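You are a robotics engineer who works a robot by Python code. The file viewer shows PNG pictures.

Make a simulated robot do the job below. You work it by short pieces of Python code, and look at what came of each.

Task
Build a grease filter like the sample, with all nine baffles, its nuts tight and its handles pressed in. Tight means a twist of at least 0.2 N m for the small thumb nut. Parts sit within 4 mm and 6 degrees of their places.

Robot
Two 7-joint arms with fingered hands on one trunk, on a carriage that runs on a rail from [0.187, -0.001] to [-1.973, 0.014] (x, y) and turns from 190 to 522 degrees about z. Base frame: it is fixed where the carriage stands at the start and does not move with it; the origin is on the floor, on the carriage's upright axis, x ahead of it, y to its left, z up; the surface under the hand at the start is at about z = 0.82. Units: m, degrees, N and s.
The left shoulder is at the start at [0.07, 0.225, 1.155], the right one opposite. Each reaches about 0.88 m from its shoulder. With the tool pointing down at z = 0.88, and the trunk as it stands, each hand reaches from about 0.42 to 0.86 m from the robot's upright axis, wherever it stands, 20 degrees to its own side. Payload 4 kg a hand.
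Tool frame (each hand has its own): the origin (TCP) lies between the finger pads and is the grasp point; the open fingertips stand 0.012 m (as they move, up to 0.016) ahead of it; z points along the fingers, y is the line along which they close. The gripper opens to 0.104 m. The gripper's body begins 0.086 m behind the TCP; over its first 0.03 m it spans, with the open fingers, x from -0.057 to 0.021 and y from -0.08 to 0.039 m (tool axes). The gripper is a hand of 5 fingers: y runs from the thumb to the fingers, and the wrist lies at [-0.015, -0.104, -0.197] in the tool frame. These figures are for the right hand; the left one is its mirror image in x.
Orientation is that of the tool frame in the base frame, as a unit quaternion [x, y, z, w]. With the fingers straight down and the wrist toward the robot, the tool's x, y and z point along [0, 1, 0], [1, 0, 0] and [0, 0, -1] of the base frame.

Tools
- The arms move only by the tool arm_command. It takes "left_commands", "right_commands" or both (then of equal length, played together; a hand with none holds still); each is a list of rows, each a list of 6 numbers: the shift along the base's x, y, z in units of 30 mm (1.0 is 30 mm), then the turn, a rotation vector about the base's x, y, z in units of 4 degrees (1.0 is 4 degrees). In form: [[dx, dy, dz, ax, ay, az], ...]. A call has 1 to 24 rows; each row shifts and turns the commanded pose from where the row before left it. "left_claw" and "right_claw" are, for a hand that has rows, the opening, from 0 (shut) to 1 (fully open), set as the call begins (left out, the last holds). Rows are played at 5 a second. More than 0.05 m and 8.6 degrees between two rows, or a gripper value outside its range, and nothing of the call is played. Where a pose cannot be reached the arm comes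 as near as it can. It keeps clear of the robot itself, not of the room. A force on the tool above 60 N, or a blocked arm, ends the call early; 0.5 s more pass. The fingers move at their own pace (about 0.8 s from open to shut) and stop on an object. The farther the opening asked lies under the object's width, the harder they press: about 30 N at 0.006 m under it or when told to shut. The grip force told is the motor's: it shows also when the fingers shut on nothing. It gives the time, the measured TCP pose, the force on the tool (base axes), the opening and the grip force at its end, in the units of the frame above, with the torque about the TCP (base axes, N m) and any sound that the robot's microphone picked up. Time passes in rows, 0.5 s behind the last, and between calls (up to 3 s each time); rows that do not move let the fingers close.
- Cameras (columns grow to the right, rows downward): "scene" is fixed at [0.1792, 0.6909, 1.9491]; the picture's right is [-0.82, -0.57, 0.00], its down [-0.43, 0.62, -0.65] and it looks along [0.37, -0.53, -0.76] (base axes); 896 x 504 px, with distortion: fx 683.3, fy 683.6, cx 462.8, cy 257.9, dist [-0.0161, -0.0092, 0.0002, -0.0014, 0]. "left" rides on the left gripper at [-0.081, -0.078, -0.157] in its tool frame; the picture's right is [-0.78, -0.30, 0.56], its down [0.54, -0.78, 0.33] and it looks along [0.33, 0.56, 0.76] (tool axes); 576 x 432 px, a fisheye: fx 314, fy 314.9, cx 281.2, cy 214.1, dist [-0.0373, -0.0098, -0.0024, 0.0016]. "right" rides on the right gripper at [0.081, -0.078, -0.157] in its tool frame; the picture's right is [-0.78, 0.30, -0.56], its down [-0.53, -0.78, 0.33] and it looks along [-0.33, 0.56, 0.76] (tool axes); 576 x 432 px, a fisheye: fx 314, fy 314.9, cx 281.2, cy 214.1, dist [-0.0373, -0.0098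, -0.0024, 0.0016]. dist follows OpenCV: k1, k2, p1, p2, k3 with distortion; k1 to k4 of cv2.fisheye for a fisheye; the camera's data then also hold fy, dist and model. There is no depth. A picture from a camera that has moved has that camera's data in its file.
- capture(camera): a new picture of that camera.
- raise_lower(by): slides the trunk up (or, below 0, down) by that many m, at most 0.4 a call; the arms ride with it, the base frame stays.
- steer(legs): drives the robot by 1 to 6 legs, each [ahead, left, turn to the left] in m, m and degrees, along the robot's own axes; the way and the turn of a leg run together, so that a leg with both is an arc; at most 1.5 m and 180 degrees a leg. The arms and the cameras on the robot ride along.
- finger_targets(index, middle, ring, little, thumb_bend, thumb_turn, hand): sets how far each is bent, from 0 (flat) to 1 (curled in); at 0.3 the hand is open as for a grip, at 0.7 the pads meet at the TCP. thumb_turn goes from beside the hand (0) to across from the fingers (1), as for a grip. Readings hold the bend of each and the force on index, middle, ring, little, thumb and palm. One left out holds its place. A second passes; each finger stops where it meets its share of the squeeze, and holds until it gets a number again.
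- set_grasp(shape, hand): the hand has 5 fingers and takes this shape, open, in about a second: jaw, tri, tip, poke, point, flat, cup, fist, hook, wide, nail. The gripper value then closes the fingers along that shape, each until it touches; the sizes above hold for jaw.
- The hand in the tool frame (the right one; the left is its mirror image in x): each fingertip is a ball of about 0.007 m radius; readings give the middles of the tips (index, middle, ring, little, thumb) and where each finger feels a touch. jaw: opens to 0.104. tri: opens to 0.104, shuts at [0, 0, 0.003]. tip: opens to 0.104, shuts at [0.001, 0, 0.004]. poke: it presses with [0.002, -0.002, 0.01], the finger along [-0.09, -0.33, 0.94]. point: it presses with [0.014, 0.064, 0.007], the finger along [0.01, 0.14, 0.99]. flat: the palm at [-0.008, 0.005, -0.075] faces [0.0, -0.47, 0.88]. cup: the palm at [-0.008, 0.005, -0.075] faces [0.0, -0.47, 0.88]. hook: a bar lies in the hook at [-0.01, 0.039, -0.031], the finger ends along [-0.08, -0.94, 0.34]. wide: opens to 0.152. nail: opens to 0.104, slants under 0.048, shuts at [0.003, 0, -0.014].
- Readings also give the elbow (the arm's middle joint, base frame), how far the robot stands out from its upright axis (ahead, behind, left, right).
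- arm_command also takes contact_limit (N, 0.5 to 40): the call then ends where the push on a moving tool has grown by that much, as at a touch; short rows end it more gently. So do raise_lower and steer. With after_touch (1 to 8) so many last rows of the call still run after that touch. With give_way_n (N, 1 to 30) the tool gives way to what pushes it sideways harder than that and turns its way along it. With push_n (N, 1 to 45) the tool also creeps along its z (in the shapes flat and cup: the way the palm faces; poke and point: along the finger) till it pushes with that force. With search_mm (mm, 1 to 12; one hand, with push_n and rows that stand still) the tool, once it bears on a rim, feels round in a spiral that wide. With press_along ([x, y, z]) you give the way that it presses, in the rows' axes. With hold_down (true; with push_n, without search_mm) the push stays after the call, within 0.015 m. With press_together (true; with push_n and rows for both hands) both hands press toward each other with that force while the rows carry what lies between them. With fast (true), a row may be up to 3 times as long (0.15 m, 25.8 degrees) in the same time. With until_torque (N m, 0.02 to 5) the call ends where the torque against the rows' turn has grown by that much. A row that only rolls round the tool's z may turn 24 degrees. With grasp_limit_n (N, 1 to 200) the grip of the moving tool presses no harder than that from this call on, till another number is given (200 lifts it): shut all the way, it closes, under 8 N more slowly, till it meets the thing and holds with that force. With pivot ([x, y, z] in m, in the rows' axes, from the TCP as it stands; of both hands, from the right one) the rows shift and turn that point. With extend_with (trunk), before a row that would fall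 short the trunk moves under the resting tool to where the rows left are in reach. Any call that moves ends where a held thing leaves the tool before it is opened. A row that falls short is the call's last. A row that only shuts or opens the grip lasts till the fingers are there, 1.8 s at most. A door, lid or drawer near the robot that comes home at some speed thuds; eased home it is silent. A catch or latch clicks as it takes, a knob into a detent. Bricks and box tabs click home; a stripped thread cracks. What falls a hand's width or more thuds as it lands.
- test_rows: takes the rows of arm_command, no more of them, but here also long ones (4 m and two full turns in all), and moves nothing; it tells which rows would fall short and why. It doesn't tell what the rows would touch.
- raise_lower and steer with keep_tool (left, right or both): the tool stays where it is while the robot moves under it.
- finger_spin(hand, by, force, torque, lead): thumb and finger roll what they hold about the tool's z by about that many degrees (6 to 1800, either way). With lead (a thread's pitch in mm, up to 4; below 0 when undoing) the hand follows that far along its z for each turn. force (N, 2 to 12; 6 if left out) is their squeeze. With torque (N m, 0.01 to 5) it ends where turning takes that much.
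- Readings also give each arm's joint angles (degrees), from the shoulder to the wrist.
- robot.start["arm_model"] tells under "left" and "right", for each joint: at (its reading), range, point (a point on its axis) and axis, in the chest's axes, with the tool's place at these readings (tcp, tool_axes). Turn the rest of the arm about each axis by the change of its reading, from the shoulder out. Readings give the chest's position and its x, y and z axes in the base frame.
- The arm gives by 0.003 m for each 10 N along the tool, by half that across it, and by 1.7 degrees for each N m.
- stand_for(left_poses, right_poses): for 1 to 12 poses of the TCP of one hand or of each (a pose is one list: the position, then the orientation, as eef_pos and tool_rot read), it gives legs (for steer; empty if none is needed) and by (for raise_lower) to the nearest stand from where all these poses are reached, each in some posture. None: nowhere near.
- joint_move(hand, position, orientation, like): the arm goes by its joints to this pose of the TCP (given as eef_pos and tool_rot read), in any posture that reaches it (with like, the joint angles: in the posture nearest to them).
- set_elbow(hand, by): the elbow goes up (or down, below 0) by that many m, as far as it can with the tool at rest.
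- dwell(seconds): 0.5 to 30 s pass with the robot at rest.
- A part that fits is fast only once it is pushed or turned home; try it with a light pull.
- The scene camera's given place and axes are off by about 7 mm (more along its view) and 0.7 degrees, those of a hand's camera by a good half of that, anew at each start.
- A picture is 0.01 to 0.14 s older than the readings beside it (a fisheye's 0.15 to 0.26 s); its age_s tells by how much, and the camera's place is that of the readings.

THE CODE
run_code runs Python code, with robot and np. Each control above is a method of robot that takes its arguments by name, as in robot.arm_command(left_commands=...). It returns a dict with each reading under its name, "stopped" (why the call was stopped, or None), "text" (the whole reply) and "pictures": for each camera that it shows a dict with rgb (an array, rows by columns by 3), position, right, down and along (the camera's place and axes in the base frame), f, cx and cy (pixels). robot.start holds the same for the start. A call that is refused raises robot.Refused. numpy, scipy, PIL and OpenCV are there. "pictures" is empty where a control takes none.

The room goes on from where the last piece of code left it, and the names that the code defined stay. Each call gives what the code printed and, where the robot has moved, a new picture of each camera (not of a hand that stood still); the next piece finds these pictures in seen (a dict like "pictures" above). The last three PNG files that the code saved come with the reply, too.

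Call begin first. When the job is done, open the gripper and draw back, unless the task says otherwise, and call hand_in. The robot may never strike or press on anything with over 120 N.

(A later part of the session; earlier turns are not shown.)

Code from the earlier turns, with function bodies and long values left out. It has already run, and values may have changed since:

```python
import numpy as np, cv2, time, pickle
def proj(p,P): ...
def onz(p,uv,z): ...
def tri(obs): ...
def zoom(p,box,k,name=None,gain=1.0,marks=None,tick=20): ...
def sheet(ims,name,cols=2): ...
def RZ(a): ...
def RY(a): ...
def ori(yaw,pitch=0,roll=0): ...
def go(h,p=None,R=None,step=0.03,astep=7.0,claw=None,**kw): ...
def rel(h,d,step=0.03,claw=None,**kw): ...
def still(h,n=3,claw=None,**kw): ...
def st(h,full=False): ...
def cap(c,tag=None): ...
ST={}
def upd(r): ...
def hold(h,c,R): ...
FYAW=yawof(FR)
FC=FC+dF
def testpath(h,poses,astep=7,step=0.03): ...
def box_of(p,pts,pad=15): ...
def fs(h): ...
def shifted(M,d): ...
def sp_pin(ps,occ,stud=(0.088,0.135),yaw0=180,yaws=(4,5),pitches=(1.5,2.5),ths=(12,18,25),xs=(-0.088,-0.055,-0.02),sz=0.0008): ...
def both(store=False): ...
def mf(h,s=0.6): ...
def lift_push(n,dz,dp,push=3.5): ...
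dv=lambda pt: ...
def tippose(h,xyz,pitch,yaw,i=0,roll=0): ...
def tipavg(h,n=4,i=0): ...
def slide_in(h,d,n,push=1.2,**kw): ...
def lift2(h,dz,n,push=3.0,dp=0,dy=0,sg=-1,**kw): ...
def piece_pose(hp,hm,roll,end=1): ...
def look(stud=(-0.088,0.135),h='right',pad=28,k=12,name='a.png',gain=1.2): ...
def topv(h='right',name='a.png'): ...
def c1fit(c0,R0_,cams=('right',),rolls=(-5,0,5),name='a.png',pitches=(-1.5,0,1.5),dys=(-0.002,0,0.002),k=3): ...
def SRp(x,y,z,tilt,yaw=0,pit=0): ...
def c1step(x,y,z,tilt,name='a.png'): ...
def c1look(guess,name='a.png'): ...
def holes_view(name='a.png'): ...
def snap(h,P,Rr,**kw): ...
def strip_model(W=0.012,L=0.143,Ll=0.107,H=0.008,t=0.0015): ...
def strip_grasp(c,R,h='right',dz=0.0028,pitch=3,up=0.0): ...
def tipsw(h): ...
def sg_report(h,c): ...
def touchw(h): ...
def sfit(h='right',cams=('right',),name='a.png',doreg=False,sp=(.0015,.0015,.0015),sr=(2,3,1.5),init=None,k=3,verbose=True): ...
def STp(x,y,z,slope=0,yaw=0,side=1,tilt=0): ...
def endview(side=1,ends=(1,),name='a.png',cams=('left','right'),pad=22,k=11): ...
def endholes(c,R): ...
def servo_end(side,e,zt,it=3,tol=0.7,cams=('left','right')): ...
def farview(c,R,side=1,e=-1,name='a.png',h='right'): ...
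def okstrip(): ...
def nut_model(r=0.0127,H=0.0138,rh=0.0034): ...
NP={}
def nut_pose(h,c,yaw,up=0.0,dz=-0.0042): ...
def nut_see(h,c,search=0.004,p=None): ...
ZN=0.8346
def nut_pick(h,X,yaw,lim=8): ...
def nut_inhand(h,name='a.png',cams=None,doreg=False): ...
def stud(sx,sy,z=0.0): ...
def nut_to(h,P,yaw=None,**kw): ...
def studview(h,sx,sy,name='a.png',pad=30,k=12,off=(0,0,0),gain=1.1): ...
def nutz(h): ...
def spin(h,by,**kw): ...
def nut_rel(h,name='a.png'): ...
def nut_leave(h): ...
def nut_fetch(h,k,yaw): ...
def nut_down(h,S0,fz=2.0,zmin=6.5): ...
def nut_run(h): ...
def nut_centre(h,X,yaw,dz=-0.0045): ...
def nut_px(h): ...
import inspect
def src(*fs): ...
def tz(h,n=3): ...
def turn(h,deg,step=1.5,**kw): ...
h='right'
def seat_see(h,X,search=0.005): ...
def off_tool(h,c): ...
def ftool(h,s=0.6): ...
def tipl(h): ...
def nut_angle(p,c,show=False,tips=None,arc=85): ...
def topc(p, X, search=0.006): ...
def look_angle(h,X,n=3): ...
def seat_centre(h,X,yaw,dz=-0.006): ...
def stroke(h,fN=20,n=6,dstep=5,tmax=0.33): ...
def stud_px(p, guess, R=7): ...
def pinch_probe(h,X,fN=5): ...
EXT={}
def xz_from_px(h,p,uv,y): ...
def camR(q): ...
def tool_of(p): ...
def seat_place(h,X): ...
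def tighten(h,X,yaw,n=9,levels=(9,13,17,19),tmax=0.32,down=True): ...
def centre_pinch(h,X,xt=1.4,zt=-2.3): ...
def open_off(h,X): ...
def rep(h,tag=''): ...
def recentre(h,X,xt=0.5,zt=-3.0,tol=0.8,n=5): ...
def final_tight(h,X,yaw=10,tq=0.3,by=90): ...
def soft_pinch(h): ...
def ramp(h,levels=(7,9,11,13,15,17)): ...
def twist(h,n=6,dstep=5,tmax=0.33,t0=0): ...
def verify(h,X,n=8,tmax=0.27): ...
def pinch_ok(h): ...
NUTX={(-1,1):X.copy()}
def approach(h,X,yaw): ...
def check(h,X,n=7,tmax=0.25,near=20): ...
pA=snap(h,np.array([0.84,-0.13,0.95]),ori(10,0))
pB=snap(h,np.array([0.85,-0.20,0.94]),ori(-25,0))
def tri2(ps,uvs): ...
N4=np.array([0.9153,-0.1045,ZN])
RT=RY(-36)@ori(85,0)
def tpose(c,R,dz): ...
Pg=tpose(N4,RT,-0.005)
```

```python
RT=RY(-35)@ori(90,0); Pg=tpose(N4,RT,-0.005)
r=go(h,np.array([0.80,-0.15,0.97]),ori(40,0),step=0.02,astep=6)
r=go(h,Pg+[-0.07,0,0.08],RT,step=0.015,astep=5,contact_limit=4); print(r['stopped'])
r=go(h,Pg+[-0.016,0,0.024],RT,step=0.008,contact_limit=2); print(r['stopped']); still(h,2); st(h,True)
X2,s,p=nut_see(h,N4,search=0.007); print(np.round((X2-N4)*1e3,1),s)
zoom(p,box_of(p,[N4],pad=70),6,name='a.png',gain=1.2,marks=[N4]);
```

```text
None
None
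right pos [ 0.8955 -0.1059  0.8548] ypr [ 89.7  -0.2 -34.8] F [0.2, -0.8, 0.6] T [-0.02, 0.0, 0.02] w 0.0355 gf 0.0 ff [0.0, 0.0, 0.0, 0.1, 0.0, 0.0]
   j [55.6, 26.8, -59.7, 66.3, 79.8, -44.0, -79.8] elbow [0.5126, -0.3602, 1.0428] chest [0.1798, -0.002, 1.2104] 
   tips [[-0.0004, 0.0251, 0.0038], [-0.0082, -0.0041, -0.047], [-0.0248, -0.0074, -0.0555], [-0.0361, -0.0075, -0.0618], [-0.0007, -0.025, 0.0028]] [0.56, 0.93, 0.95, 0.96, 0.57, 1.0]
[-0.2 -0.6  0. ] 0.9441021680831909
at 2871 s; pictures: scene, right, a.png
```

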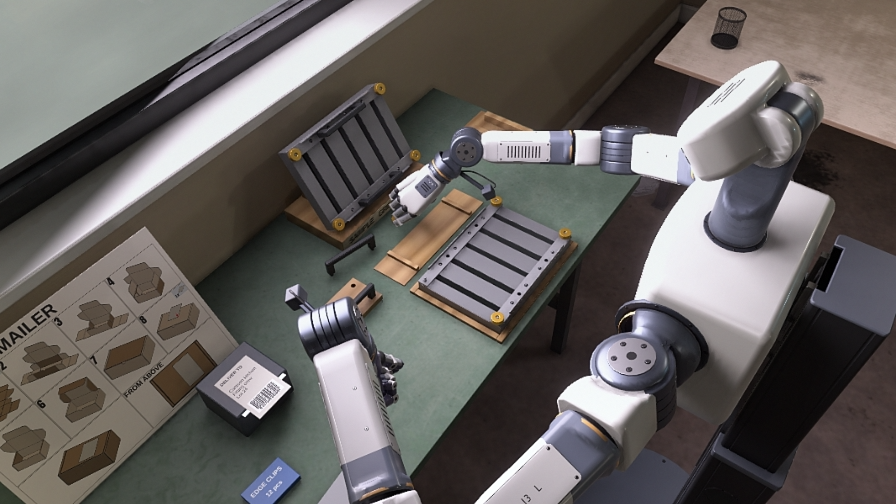

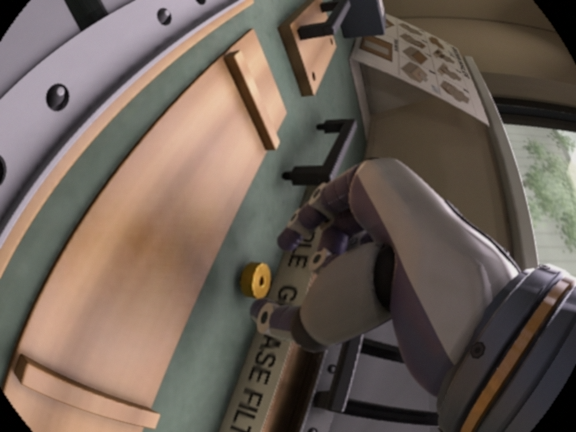

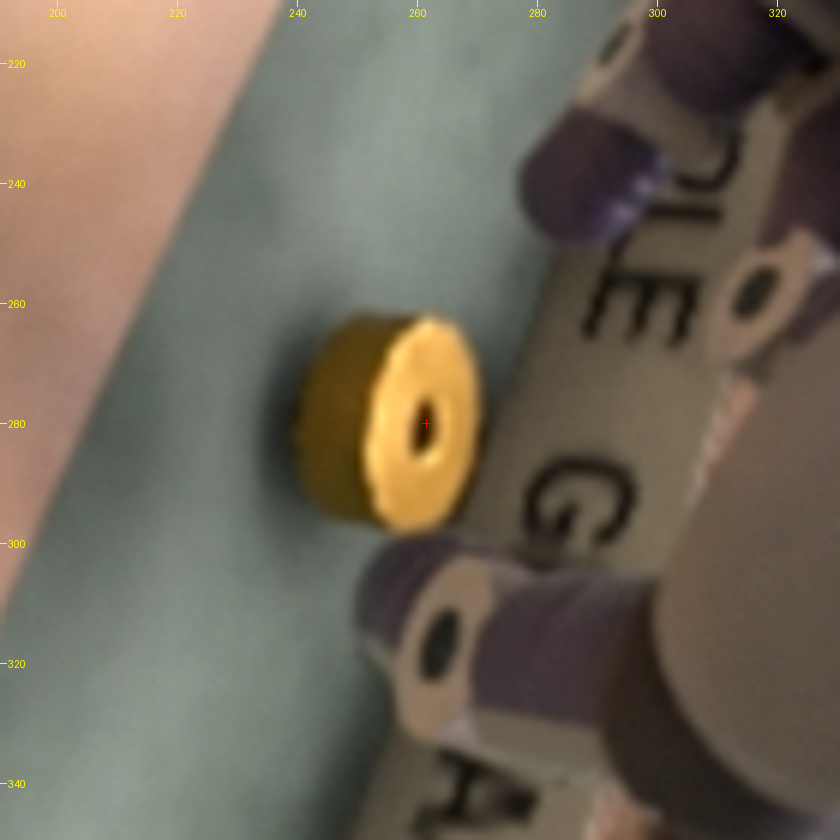

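```python
Pg=tpose(N4+[0,-0.0003,0],RT,-0.0052)
r=go(h,Pg+[-0.004,0,0.007],RT,step=0.003,contact_limit=2); print(r['stopped'])
r=go(h,Pg,RT,step=0.0012,contact_limit=1.5); print(r['stopped']); still(h,2)
p=cap(h); P,Rt=tool_of(p); T=P+np.array(ST[h+'_fingertips'])@Rt.T; print('tips',np.round(T[0]*1e3,1),np.round(T[4]*1e3,1),'mid-nut',np.round(((T[0]+T[4])/2-N4)*1e3,1))
X2,s,p=nut_see(h,N4,search=0.005); print(np.round((X2-N4)*1e3,1),s); rep(h)
zoom(p,(225,205,335,335),6,name='a.png',gain=1.2,marks=[N4]);
```

```text
None
None
tips [914.  -79.9 829.5] [ 913.8 -130.   830.4] mid-nut [-1.4 -0.4 -4.6]
[-4. -2.  0.] 0.9427717328071594
 w 0.0355 gf 0.0 tips [-0.4 25.1  3.8] [ -0.7 -25.    2.8] ff 0.1 0.1 f [ 0.  -0.5 -0.1] tz 0.04 touch []
at 2875 s; pictures: scene, right, a.png
```

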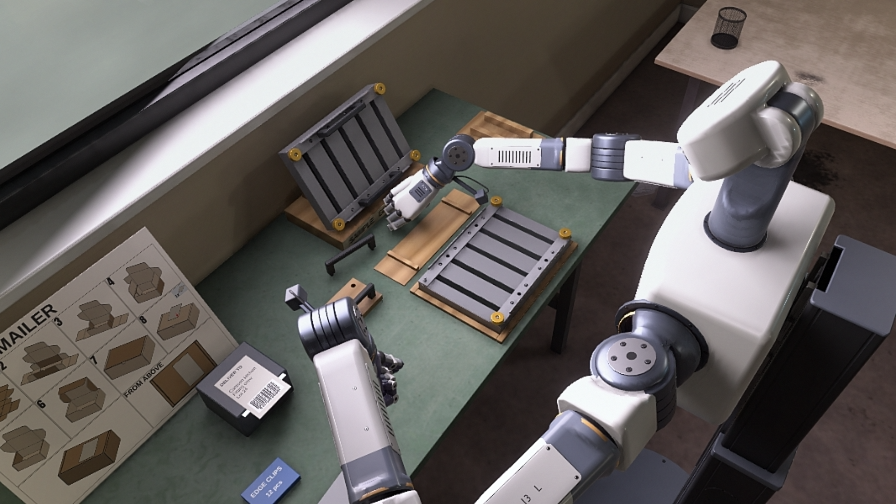

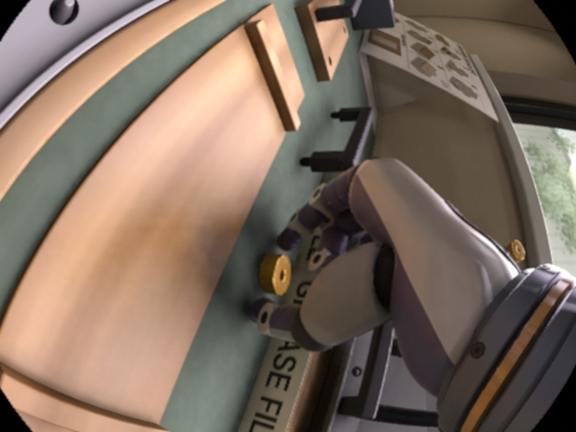

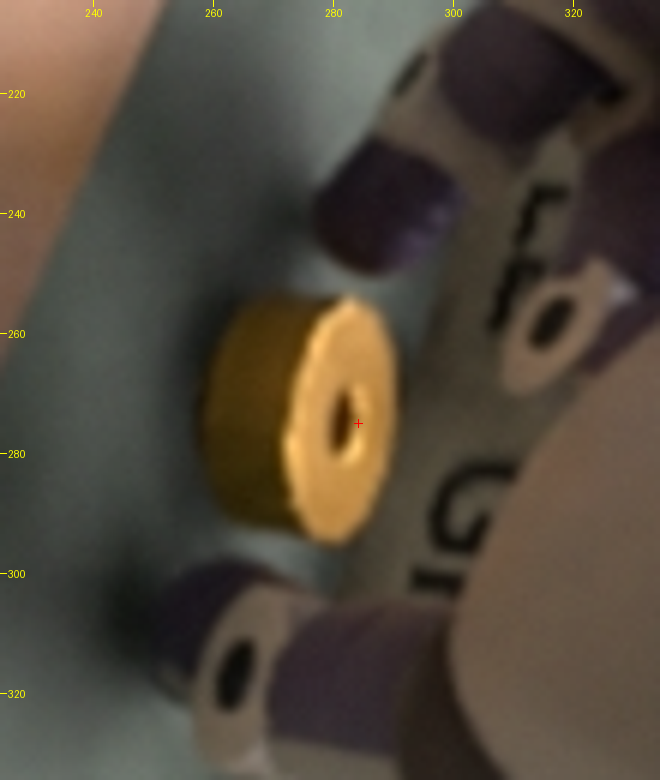

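```python
rel(h,[0.0007,0,-0.0005],step=0.0007,contact_limit=1.5)
ok=soft_pinch(h); still(h,3,claw=0.0,grasp_limit_n=6); rep(h)
if ok:
    r=rel(h,[-0.004,0,0.014],step=0.002); print(r['stopped']); still(h,1); rep(h)
    p=cap(h); zoom(p,(225,205,335,335),6,name='a.png',gain=1.2);
```

```text
pinch w 0.02 gf 3.9 tips [-0.2 17.1  5. ] [ -0.2 -19.7   3.1] ff 5.0 4.8 f [-0.5  0.1 -0.4] tz 0.01 touch [[-0.1, 11.1, 3.5], [0.4, -12.9, 2.4]]
 w 0.0173 gf 5.9 tips [-0.9 15.9  3.7] [ -0.2 -19.7   3.1] ff 6.0 6.2 f [-0.2  0.2 -0.6] tz -0.02 touch [[-0.6, 11.8, 3.8], [-0.3, -13.4, 2.9]]
None
 w 0.0176 gf 6.2 tips [ 0.  17.2  3.8] [ -0.2 -19.7   3.1] ff 6.1 6.1 f [0.4 0.2 0.7] tz -0.03 touch [[0.0, 12.0, 3.7], [-0.1, -12.4, 3.0]]
at 2886 s; pictures: scene, right, a.png
```

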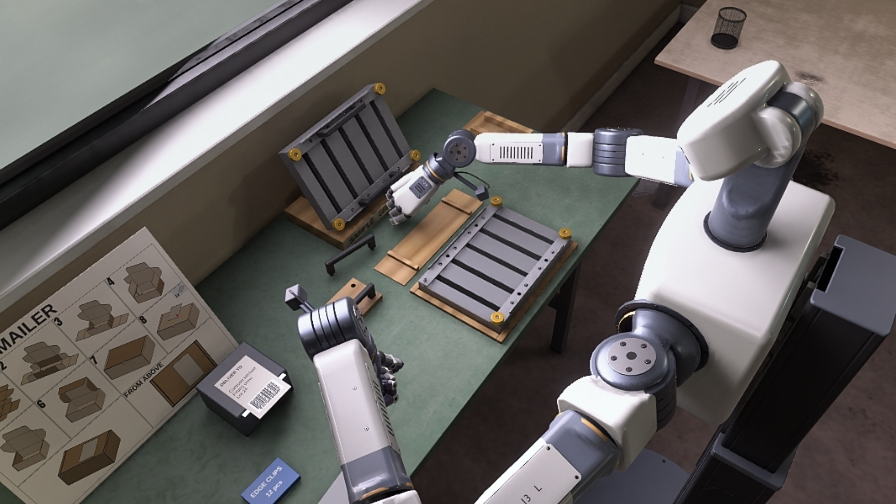

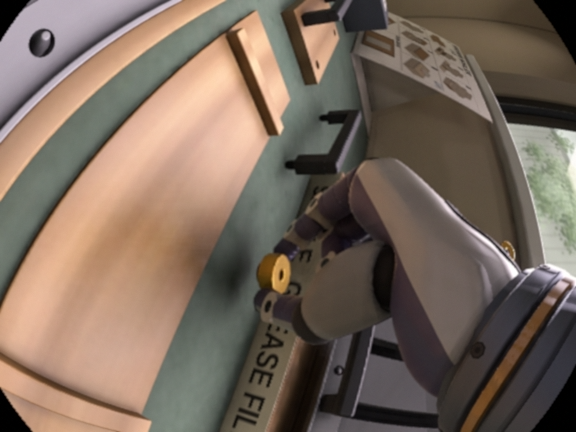

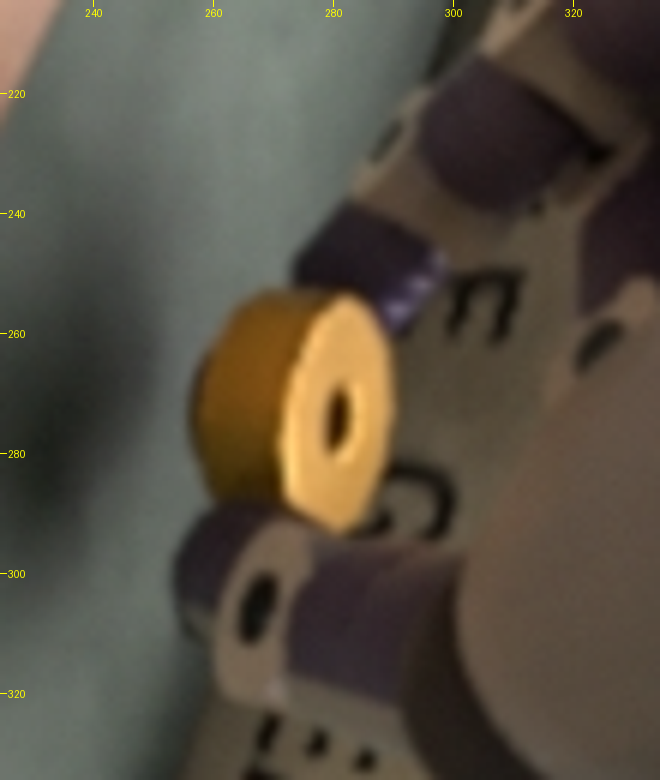

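```python
Pl=np.array([0.81,-0.355,Pg[2]])
r=go(h,Pg+[-0.05,0,0.05],RT,step=0.012); print(r['stopped'])
r=go(h,Pl+[0,0,0.05],RT,step=0.025); print(r['stopped'])
r=go(h,Pl+[0,0,0.006],RT,step=0.008); print(r['stopped']); rep(h)
r=go(h,Pl+[0,0,-0.003],RT,step=0.0008,contact_limit=1.5); print(r['stopped']); rep(h); st(h)
p=cap(h); zoom(p,(225,205,335,335),6,name='a.png',gain=1.2);
```

```text
None
None
None
 w 0.0176 gf 5.9 tips [ 0.  17.2  3.8] [ -0.2 -19.7   3.1] ff 6.1 6.1 f [ 0.3 -0.1  0.6] tz 0.03 touch [[-0.7, 12.6, 3.9], [-0.1, -13.0, 3.4]]
  STOP: stopped in row 12 (right hand): the force on the tool changed by as much as was asked; the commanded pose now lies on the row's line, as far along as the tool got
stopped in row 12 (right hand): the force on the tool changed by as much as was asked; the commanded pose now lies on the row's line, as far along as the tool got
 w 0.0184 gf 6.0 tips [ 0.  17.2  3.8] [ -1.8 -18.5   2.9] ff 6.3 6.4 f [-0.6 -0.1 -0.3] tz -0.02 touch [[0.4, 12.6, 3.5], [-1.6, -12.8, 2.7]]
right pos [ 0.8098 -0.3543  0.8324] ypr [ 90.1   0.1 -35.3] F [-0.8, -0.1, 0.5] T [0.02, 0.03, -0.02] w 0.0184 gf 6.0 ff [6.3, 0.0, 0.0, 0.0, 6.4, 0.0]
at 2896 s; pictures: scene, right, a.png
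```

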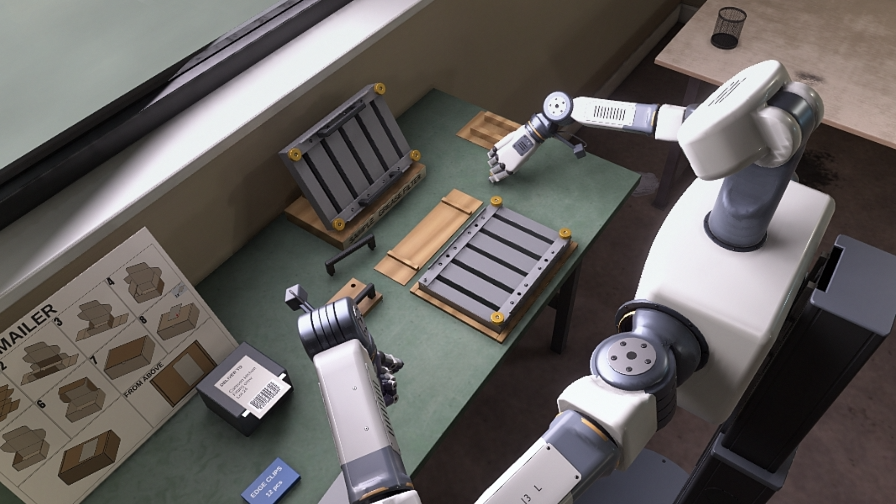

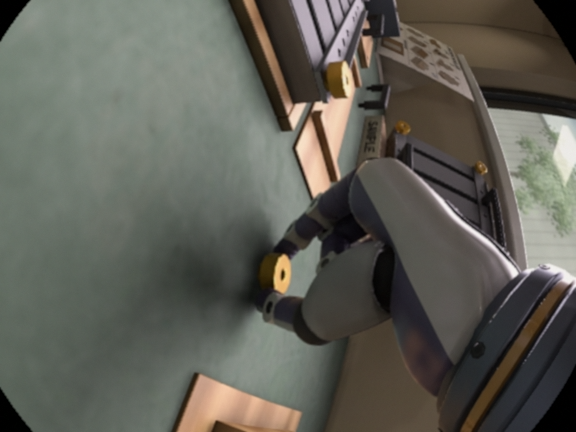

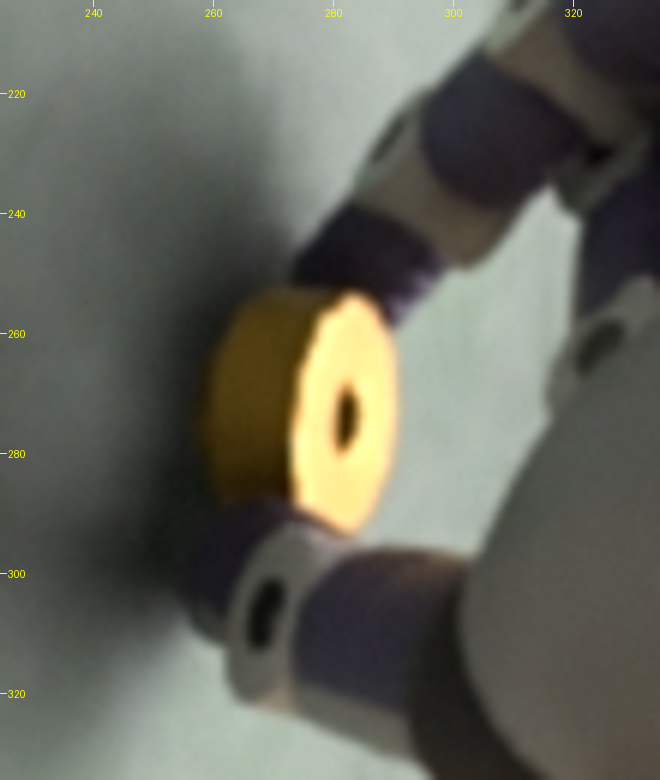

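```python
T=tipsw(h); c=(T[0]+T[4])/2
still(h,5,claw=0.036/0.104,grasp_limit_n=8); rep(h)
rel(h,[0,0,0.02],step=0.004,contact_limit=2); rel(h,[0,0,0.05],step=0.015)
NP['N4']=np.array([c[0],c[1],ZN])
go(h,NP['N4']+[0,0,0.08],ori(15,0),step=0.015,astep=6); still(h,2)
X2,s,p=nut_see(h,NP['N4'],search=0.007); print(np.round((X2-NP['N4'])*1e3,1),s); NP['N4']=X2
print(testpath(h,[(stud(1,1,0.06),ori(15,0)),(stud(1,1,0.014),ori(15,0)),(stud(1,1,0.014),ori(55,0)),(stud(1,1,0.014),ori(-10,0))])[:300])
nut_fetch(h,'N4',15)
p=cap(h); print(stud_px(p,(281,273)))
```

```text
w 0.037 gf 0.1 tips [ 0.  25.9  3.8] [ -0.3 -26.2   2.7] ff 0.0 0.0 f [ 0.1 -0.3  0.3] tz 0.03 touch []
[-1.4  0.6  0. ] 0.9287876486778259
every row is in reach
right fingertips at the last pose, as now bent (base frame): [[0.771, 0.013, 0.86], [0.74, 0.009, 0.911], [0.734, -0.006, 0.919], [0.731, -0.017, 0.926], [0.719, 0.022, 0.861]]
seen [-0.4 -1.2  0. ] 0.87
seen [-0.   0.2  0. ] 0.91
  idx [24.4  7.1  2.9] thumb [-24.9  -5.4   3.7] F [0.1, -0.3, 0.0] ff [0.0, 0.0, 0.0, 0.0, 0.0, 0.0] w 0.037 []
  idx [22.8  8.5 -4.4] thumb [-26.4  -4.5  -3.4] F [0.2, -0.1, 0.0] ff [0.1, 0.0, 0.0, 0.1, 0.1, 0.1] w 0.037 []
  idx [15.2  3.8 -5.1] thumb [-16.9  -6.2  -3.8] F [-0.7, 0.0, -0.6] ff [7.1, 0.0, 0.1, 0.1, 7.2, 0.0] w 0.0206 [(0, [10.9, 1.5, -4.3]), (4, [-12.3, -4.8, -4.1])]
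  nut in tool [ 1.5 -1.4 -1. ] axis [0.002 0.017 1.   ] score 0.98
  idx [16.8  4.  -5. ] thumb [-16.8  -6.   -3.8] F [-0.3, 0.2, -0.4] ff [7.2, 0.1, 0.0, 0.0, 7.2, 0.0] w 0.0204 [(0, [13.7, 2.1, -4.8]), (4, [-10.7, -4.4, -4.1])]
[277.32187609 272.01442683]
at 2922 s; pictures: scene, right, a.png
```

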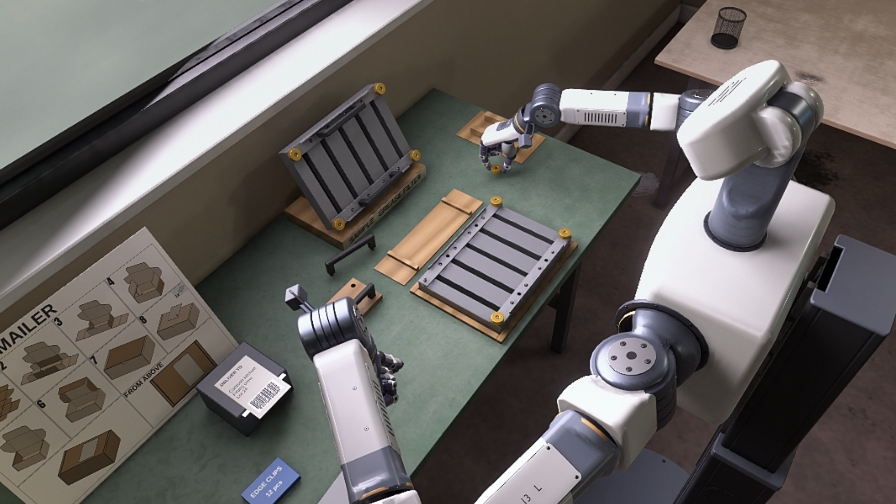

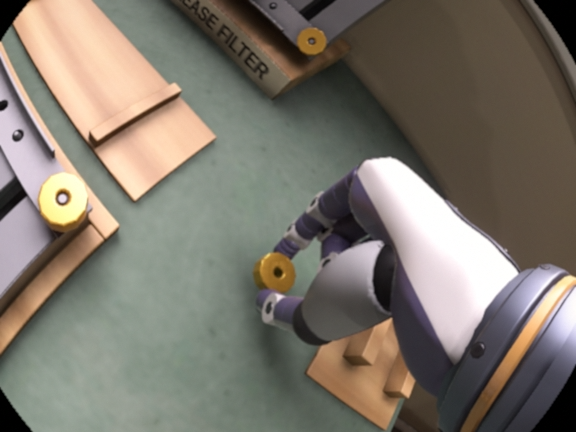

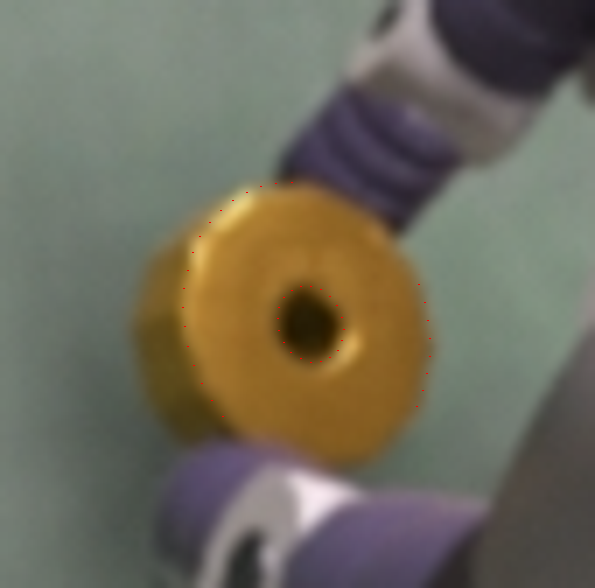

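```python
rel(h,[0,0,0.06],step=0.015)
r=nut_to(h,stud(1,1,0.06),15,step=0.028); print(r['stopped'])
r=nut_to(h,stud(1,1,0.043),15,step=0.008); still(h,2)
c,R=nut_inhand(h,name=None); hold(h,c,np.eye(3)); print(nutz(h)); rep(h)
p,im=studview(h,1,1); print(proj(p,stud(1,1,0.018)))
```

```text
None
  nut in tool [ 1.1 -2.3 -0.9] axis [0.005 0.008 1.   ] score 0.80
[ 87.1 135.4  42.6]
 w 0.0213 gf 8.1 tips [ 0.9 15.8  4. ] [ -1.  -18.4   2.3] ff 7.7 7.8 f [-0.2  0.   0.1] tz 0.0 touch [[-0.7, 12.0, 4.4], [-1.3, -13.3, 1.8]]
[248.54876256 280.85672693]
at 2928 s; pictures: scene, right, a.png
```

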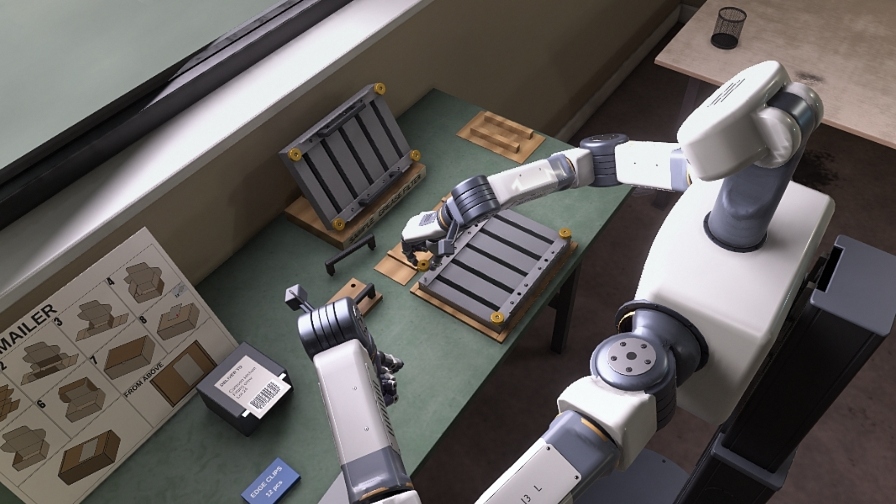

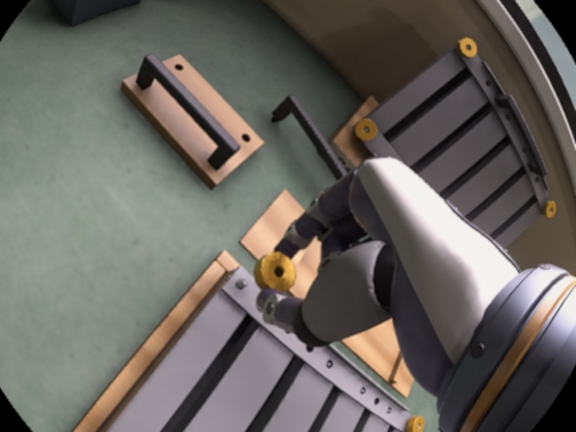

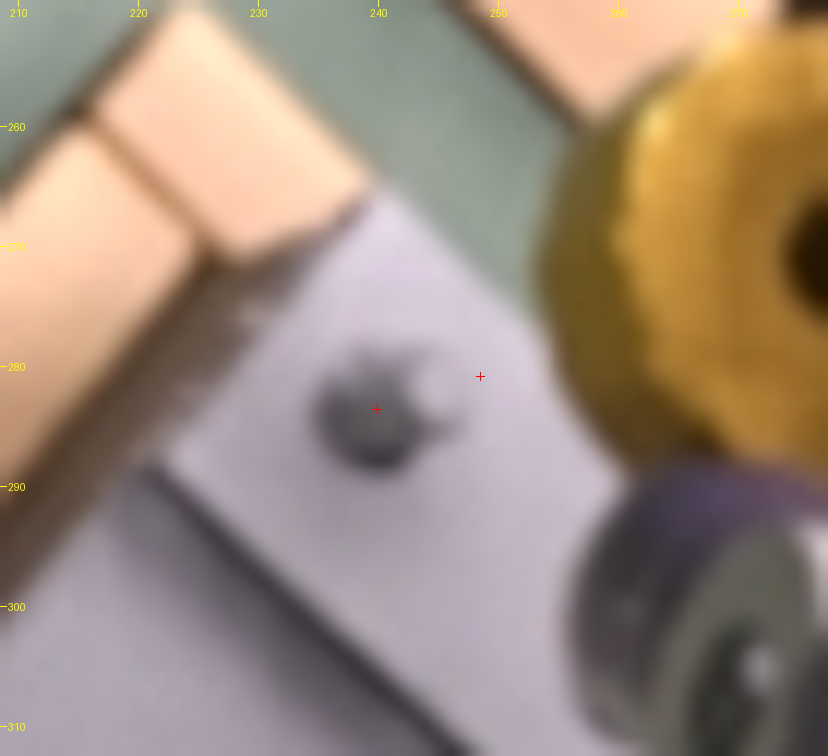

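```python
S=onz(p,(245.6,282.2),FC[2]+0.018); d=S-stud(1,1,0.018); print(d*1000)
nut_down(h,stud(1,1)+0.7*d)
```

```text
[-2.40807673  1.14606073  0.        ]
  nut in tool [ 0.7  0.5 -1.2] axis [ 0.01  -0.009  1.   ] score 0.47
[ 87.5 135.9  20.6] [-0.1 -0.1 -0.7]
[ 88.2 136.2  18.5] [-0.4  0.  -0.8]
[ 87.5 136.4  18.6] [-0.1 -0.2 -0.4]
[ 87.2 136.7  17.9] [-0.  -0.2 -0.4]
[ 86.7 135.3  17. ] [-0.2 -0.3 -0.3]
[ 88.8 136.3  16.3] [ 1.  -0.3  0.7]
[ 88.4 135.4  15.7] [0.8 0.1 1.3]
[ 87.8 135.8  13.5] [0.6 0.4 0.1]
[ 88.6 135.5  12.7] [ 0.4  0.4 -0. ]
[ 88.7 135.1  11.8] [ 0.1  0.7 -0. ]
[ 88.5 135.3  10.4] [ 0.8  0.8 -0.1]
[ 88.7 136.   10.4] [-0.2  0.5 -0.6]
[ 88.3 136.5  10. ] [ 0.9  0.9 -0.7]
[ 88.7 136.8   9.8] [-0.9 -0.4 -0.6]
[ 89.2 135.4   9.2] [1.3 0.6 1.3]
[ 89.8 137.6   8.4] [-1.4 -0.8  4. ]
  nut in tool [ 1.3 -1.4 -0.9] axis [-0.001 -0.013  1.   ] score 0.51
[ 87.8 137.7   8.2]
right pos [0.7453 0.0199 0.8717] ypr [14.7 -0.2  0.1] F [-1.1, -1.1, 3.9] T [0.0, 0.04, 0.0] w 0.0182 gf 7.9 ff [7.3, 0.0, 0.0, 0.0, 8.8, 0.1]
at 2951 s; pictures: scene, right, a.png
```

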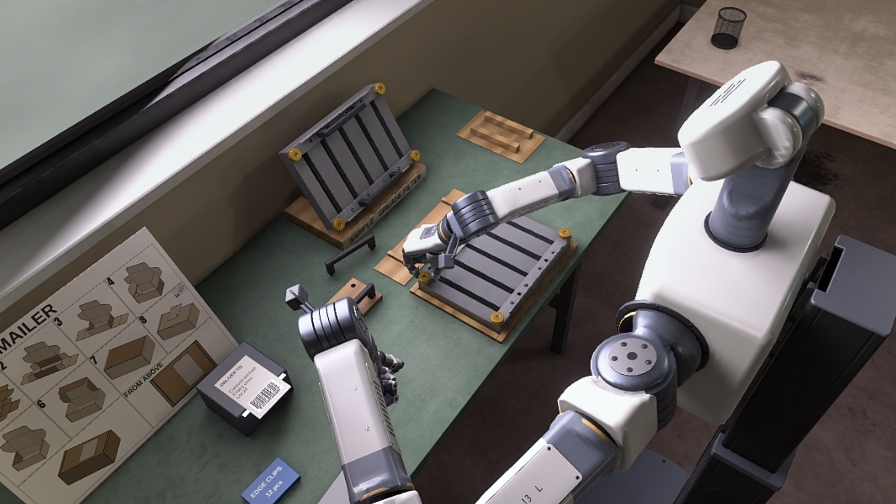

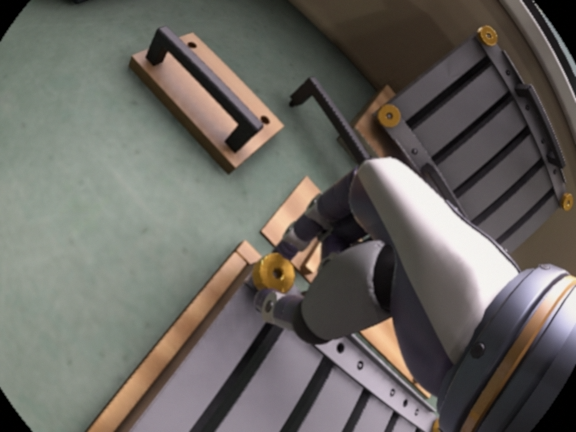

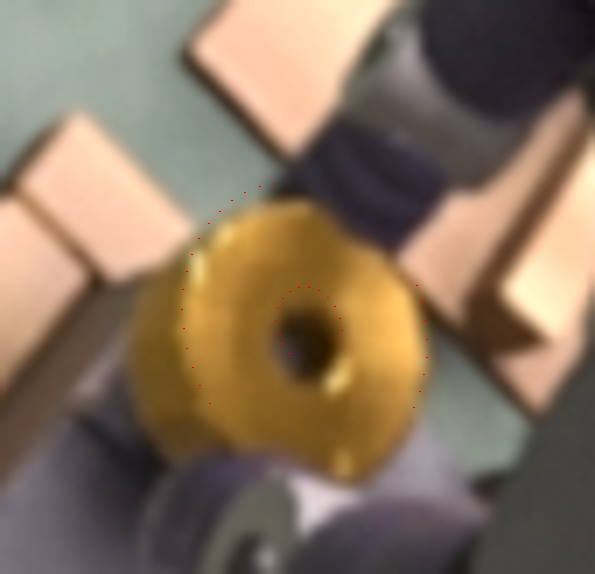

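```python
r=nut_run(h)
X=stud(1,1,0.018); q,p=open_off(h,X)
```

```text
stopped: None
902.0 21
right pos [0.7436 0.019  0.8677] ypr [14.7 -0.2  0.1] F [0.2, -1.0, 1.2] T [0.01, -0.03, -0.02] w 0.0242 gf 0.1 ff [0.1, 0.0, 0.0, 0.0, 0.1, 0.1]
  nut in tool [-1.5 -1.1 -3.4] frame top [ 87.1 134.2  20.9] axis [ 0.017 -0.013  1.   ] hole px [285.8 274.3]
  stopped: None
544.0 18
right pos [0.7441 0.0194 0.8667] ypr [14.7 -0.2  0.1] F [0.2, 0.1, -0.6] T [0.01, 0.01, 0.0] w 0.0275 gf 0.2 ff [0.0, 0.0, 0.1, 0.0, 0.1, 0.1]
  nut in tool [ 1.2 -0.5 -2.1] frame top [ 87.4 137.3  18.5] axis [ 0.043 -0.     0.999] hole px [280.2 272.1]
  TXT: stopped: the twist at the wrist rose to the torque asked for
  stopped: the twist at the wrist rose to the torque asked for
77.0 4
right pos [0.747  0.0202 0.8658] ypr [-3.8  0.1  0.8] F [-1.2, 0.6, 1.6] T [-0.04, 0.2, 0.05] w 0.0117 gf 1.2 ff [0.2, 0.0, 0.1, 0.0, 4.6, 0.0]
  nut in tool [-0.8 -3.3 -2.5] frame top [ 87.8 136.5  18. ] axis [0.005 0.013 1.   ] hole px [279.6 276.8]
  open: px [278.9 277.6] nut [-0.  -4.  -2.2]
at 3055 s; pictures: scene, right, a.png
```

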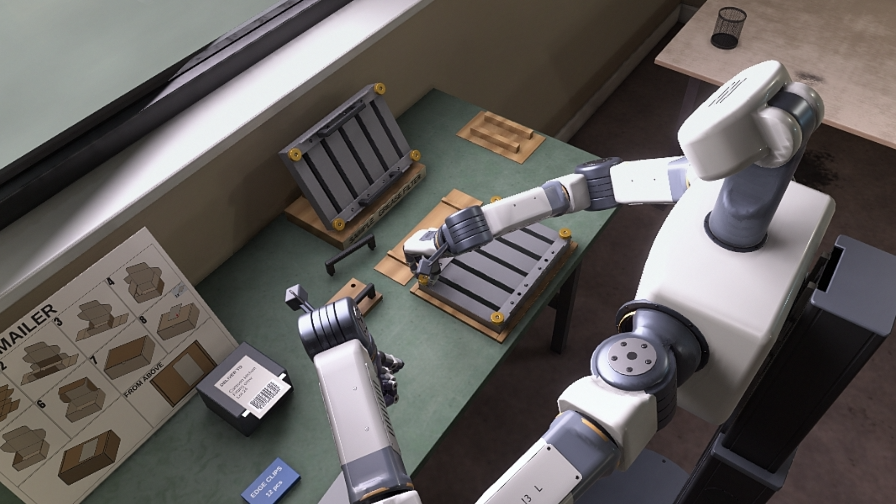

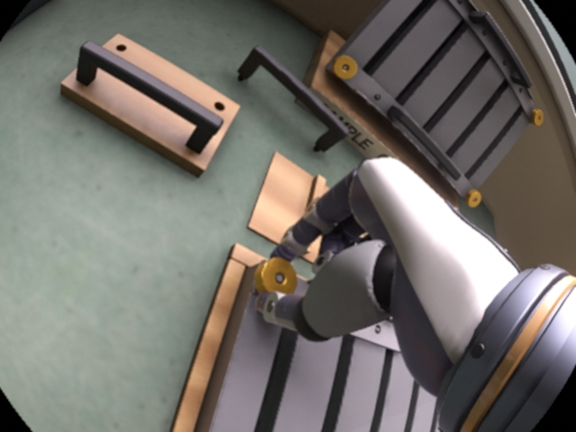

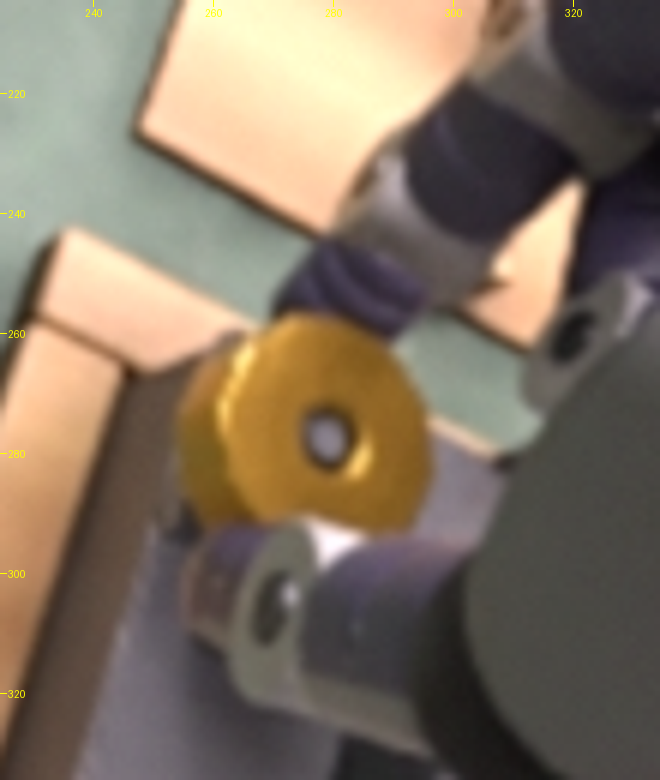

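```python
still(h,5,claw=0.035/0.104,grasp_limit_n=5); rep(h)
X,p=seat_place(h,X); print(np.round(RZ(FYAW).T@(X-FC)*1e3,1)); NUTX[(1,1)]=X.copy()
r=final_tight(h,X,0,0.3,by=150)
```

```text
w 0.0341 gf 0.1 tips [ 0.3 24.8  4.8] [ -0.2 -25.7   3. ] ff 0.0 0.0 f [ 0.2 -0.1 -0.2] tz 0.01 touch []
[ 86.3 136.9  18. ]
  open: px [279.  277.9] nut [ 0.6 -4.9 -3.6]
  open: px [279.1 276.2] nut [ 0.4 -3.4 -2.6]
  open: px [279.8 272.8] nut [ 0.9 -1.3 -2.9]
  open: px [281.3 272.6] nut [-0.3 -0.4 -2.3]
  open: px [279.6 271.1] nut [ 1.1 -0.2 -2.5]
  stopped: None
148.0 6 None took 14.8
right pos [0.742  0.0205 0.8656] ypr [-0.   0.1  0.1] F [-0.3, -0.6, 0.1] T [-0.01, -0.02, -0.01] w 0.0267 gf 0.0 ff [0.0, 0.0, 0.0, 0.0, 0.0, 0.1]
 w 0.0318 gf 0.0 tips [ 0.7 23.6  3.9] [ -0.2 -26.1   2.8] ff 0.0 0.0 f [ 0.2  0.3 -0. ] tz -0.01 touch []
  open: px [280.9 271.5] nut [ 0.3 -0.1 -2.6]
angle (np.float64(6.8), np.float64(0.161)) -> (np.float64(3.9), np.float64(0.099))
at 3080 s; pictures: scene, right
```

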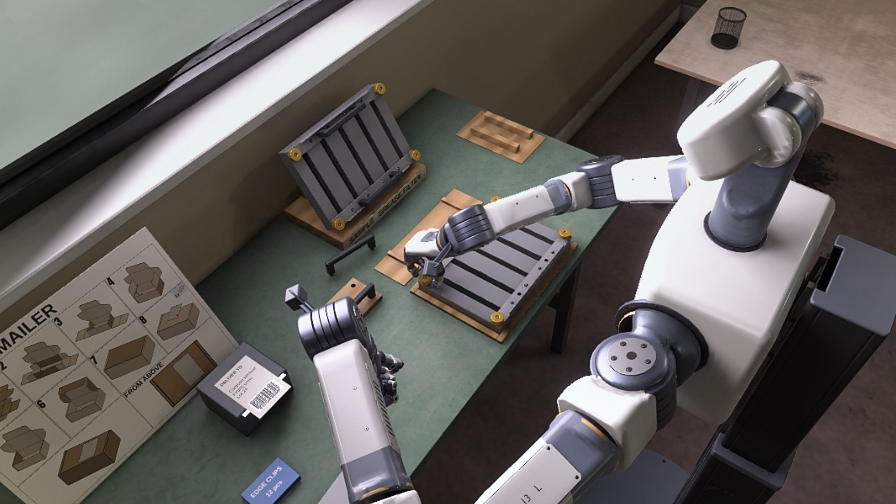

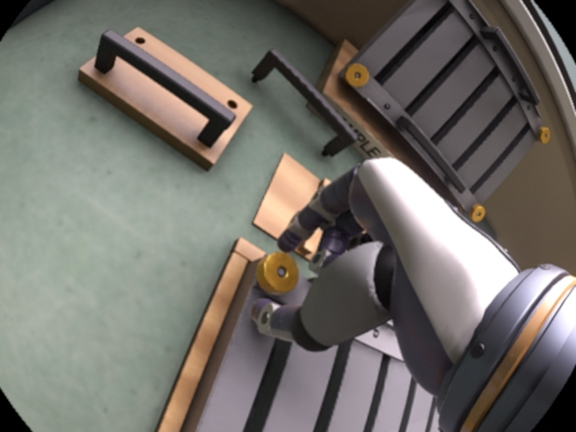

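```python
r=final_tight(h,X,0,0.3,by=280)
```

```text
open: px [280.9 271.5] nut [ 0.3 -0.1 -2.6]
  TXT: stopped: the twist at the wrist rose to the torque asked for
  stopped: the twist at the wrist rose to the torque asked for
124.0 3 None took 22.0
right pos [0.7435 0.0193 0.8656] ypr [-1.6 -0.   0.3] F [-0.6, -0.3, -0.2] T [-0.02, -0.01, -0.01] w 0.0437 gf 0.0 ff [0.0, 0.0, 0.1, 0.0, 0.1, 0.0]
 w 0.0368 gf 0.2 tips [ 0.  24.4  3.8] [  0.1 -25.7   3.4] ff 0.0 0.1 f [ 0.3 -0.4  0.3] tz 0.0 touch []
  open: px [282.2 271.4] nut [-0.1  0.1 -3.4]
angle (np.float64(2.9), np.float64(0.085)) -> (np.float64(20.9), np.float64(0.138))
at 3106 s; pictures: scene, right
```

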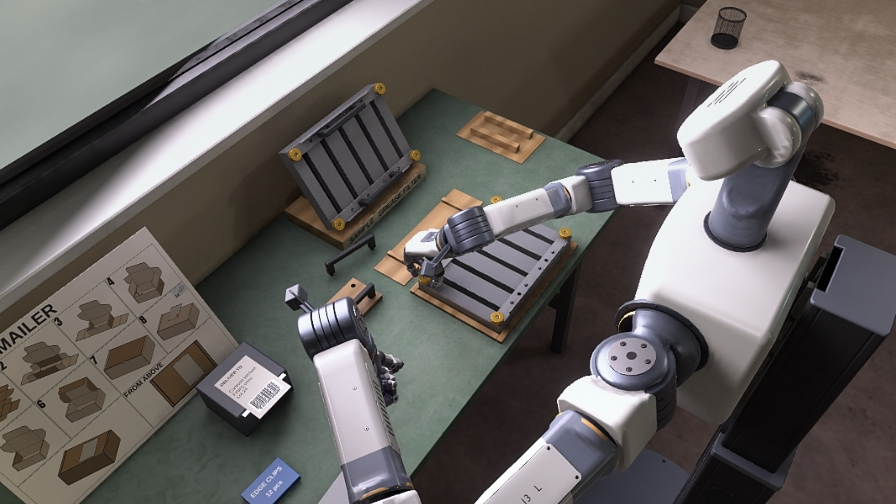

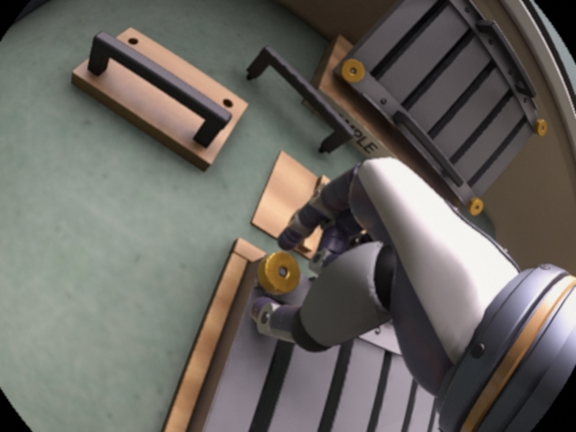

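```python
def check(h,X,n=7,tmax=0.25,near=20,xt=0.7):
    a=look_angle(h,X,2)[0]; yaw=a+15; yaw=yaw+30*round((near-yaw)/30); print('yaw',yaw)
    go(h,None,ori(yaw,0),astep=3); still(h,2); recentre(h,X,xt=xt,zt=-2.5,tol=0.6)
    return verify(h,X,n=n,tmax=tmax)
o=check(h,X,near=15)
```

```text
yaw 5.299999999999997
  open: px [282.7 271.7] nut [ 0.1 -0.5 -4.4]
  open: px [281.5 271.9] nut [-0.6  0.3 -1.8]
  open: px [281.6 271.9] nut [-0.7  0.4 -1.8]
  open: px [278.9 270.5] nut [ 1.7 -0.1 -2.4]
  open: px [280.2 272.2] nut [ 0.5 -0.6 -2.4]
pinch w 0.0219 gf 5.5 tips [-0.4 16.4  4.2] [ -0.3 -19.3   3.2] ff 5.0 4.4 f [-0.4  0.4 -0.3] tz 0.0 touch [[0.8, 12.3, 4.4], [0.1, -14.0, 2.8]]
  ramp 7 [-0.4 -0.4  0. ] [-0.4 16.4  4.2] [ -0.2 -19.2   2.3] 5.7 6.0 0.0
  ramp 9 [-0.2 -0.3  0. ] [-0.4 16.4  4.2] [ -0.7 -19.8   3.5] 3.5 3.4 0.0
  ramp 11 [-0.4  0.2 -0.3] [-0.4 16.4  4.2] [ -0.6 -18.9   1.2] 4.7 4.4 -0.07
  ramp 13 [-0.2  0.3  0.2] [-0.4 16.4  4.2] [ -0.6 -18.9   1.2] 5.4 5.5 -0.05
  ramp 15 [-0.6 -0.1 -0.1] [-0.4 16.4  4.2] [ -0.5 -18.9   2.5] 5.8 6.0 0.0
  ramp 17 [-0.4 -0.4 -0. ] [-0.4 16.4  4.2] [ -0.5 -18.9   2.5] 6.7 7.1 -0.01
   None None tz 0.01 -0.02 f [-0.4  0.2  0.1] [ 0.9 17.4  4.2] [  0.1 -18.8   3.2]
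   None None tz 0.06 0.07 f [ 0.4 -0.2 -0. ] [ 0.3 16.2  4.6] [ -0.7 -18.3   3.5]
   None None tz 0.1 0.12 f [ 0.6 -0.3 -0.1] [ 0.3 16.2  4.6] [ -0.7 -17.8   2.5]
   None None tz 0.17 0.14 f [0.6 0.4 0.3] [ 0.3 16.2  4.6] [ -2.3 -16.9   2.7]
   None None tz 0.21 0.22 f [-0.6 -0.3 -0.4] [ 1.1 15.5  3.7] [ -2.3 -16.9   2.7]
   None None tz 0.31 0.27 f [-0.1 -0.2 -0.1] [ 1.1 15.5  3.7] [ -1.3 -17.5   1.7]
right pos [0.743  0.0193 0.8656] ypr [-24.7   0.    0.3] F [0.7, 0.1, 0.4] T [-0.02, -0.03, 0.01] w 0.036 gf 0.1 ff [0.0, 0.0, 0.0, 0.0, 0.1, 0.1]
angle (np.float64(20.6), np.float64(0.128)) -> (np.float64(21.2), np.float64(0.332)) torques [-0.    0.06  0.11  0.16  0.22  0.29]
at 3135 s; pictures: scene, right
```

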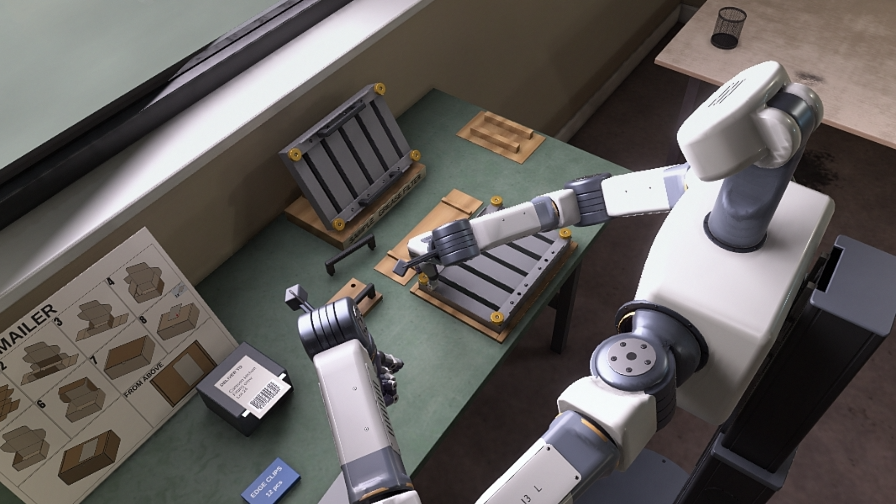

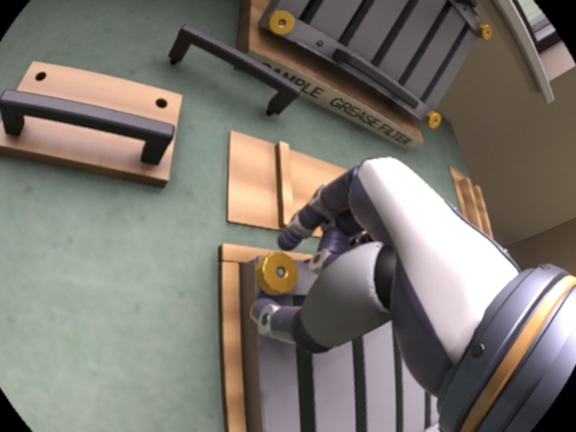

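```python
rel(h,[0,0,0.02],step=0.004,contact_limit=3); rel(h,[0,0,0.025],step=0.012)
X=approach(h,stud(1,-1,0.018),0); NUTX[(1,-1)]=X.copy()
r=final_tight(h,X,0,0.3,by=280)
```

```text
nut at [ 741.7 -251.   868.3] frame [  87.8 -134.1   18. ]
right pos [ 0.7417 -0.2513  0.8661] ypr [-0.2 -0.2  0.1] F [-0.3, -0.3, 0.2] T [0.01, 0.05, 0.03] w 0.036 gf 0.1 ff [0.0, 0.0, 0.0, 0.0, 0.0, 0.0]
   j [39.6, 52.2, -52.0, 109.1, 34.2, -69.0, 50.2] elbow [0.399, -0.4873, 1.048] chest [0.1808, -0.0009, 1.211] 
   tips [[-0.0004, 0.0253, 0.0048], [-0.0085, -0.0045, -0.0476], [-0.0252, -0.0072, -0.0558], [-0.0373, -0.0078, -0.0617], [-0.0002, -0.0254, 0.0029]] [0.55, 0.93, 0.95, 0.97, 0.55, 1.0]
  open: px [279.  267.9] nut [ 2.6  1.2 -3.1]
  open: px [279.3 269.5] nut [ 1.6  0.7 -2.2]
  open: px [279.7 271.2] nut [ 0.9 -0.  -2. ]
  stopped: None
285.0 8 None took 19.0
right pos [ 0.7421 -0.2514  0.8665] ypr [-0.1  0.2 -0.3] F [-0.1, 0.4, -0.1] T [0.0, -0.01, 0.02] w 0.025 gf 0.0 ff [0.0, 0.1, 0.0, 0.0, 0.0, 0.0]
 w 0.0311 gf 0.1 tips [-0.3 25.3  3.6] [ -0.4 -25.2   2.9] ff 0.0 0.0 f [ 0.   0.2 -0.6] tz 0.0 touch []
  open: px [280.9 272. ] nut [-0.1 -0.1 -2.1]
angle (np.float64(22.5), np.float64(0.092)) -> (np.float64(19.1), np.float64(0.116))
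at 3170 s; pictures: scene, right
```

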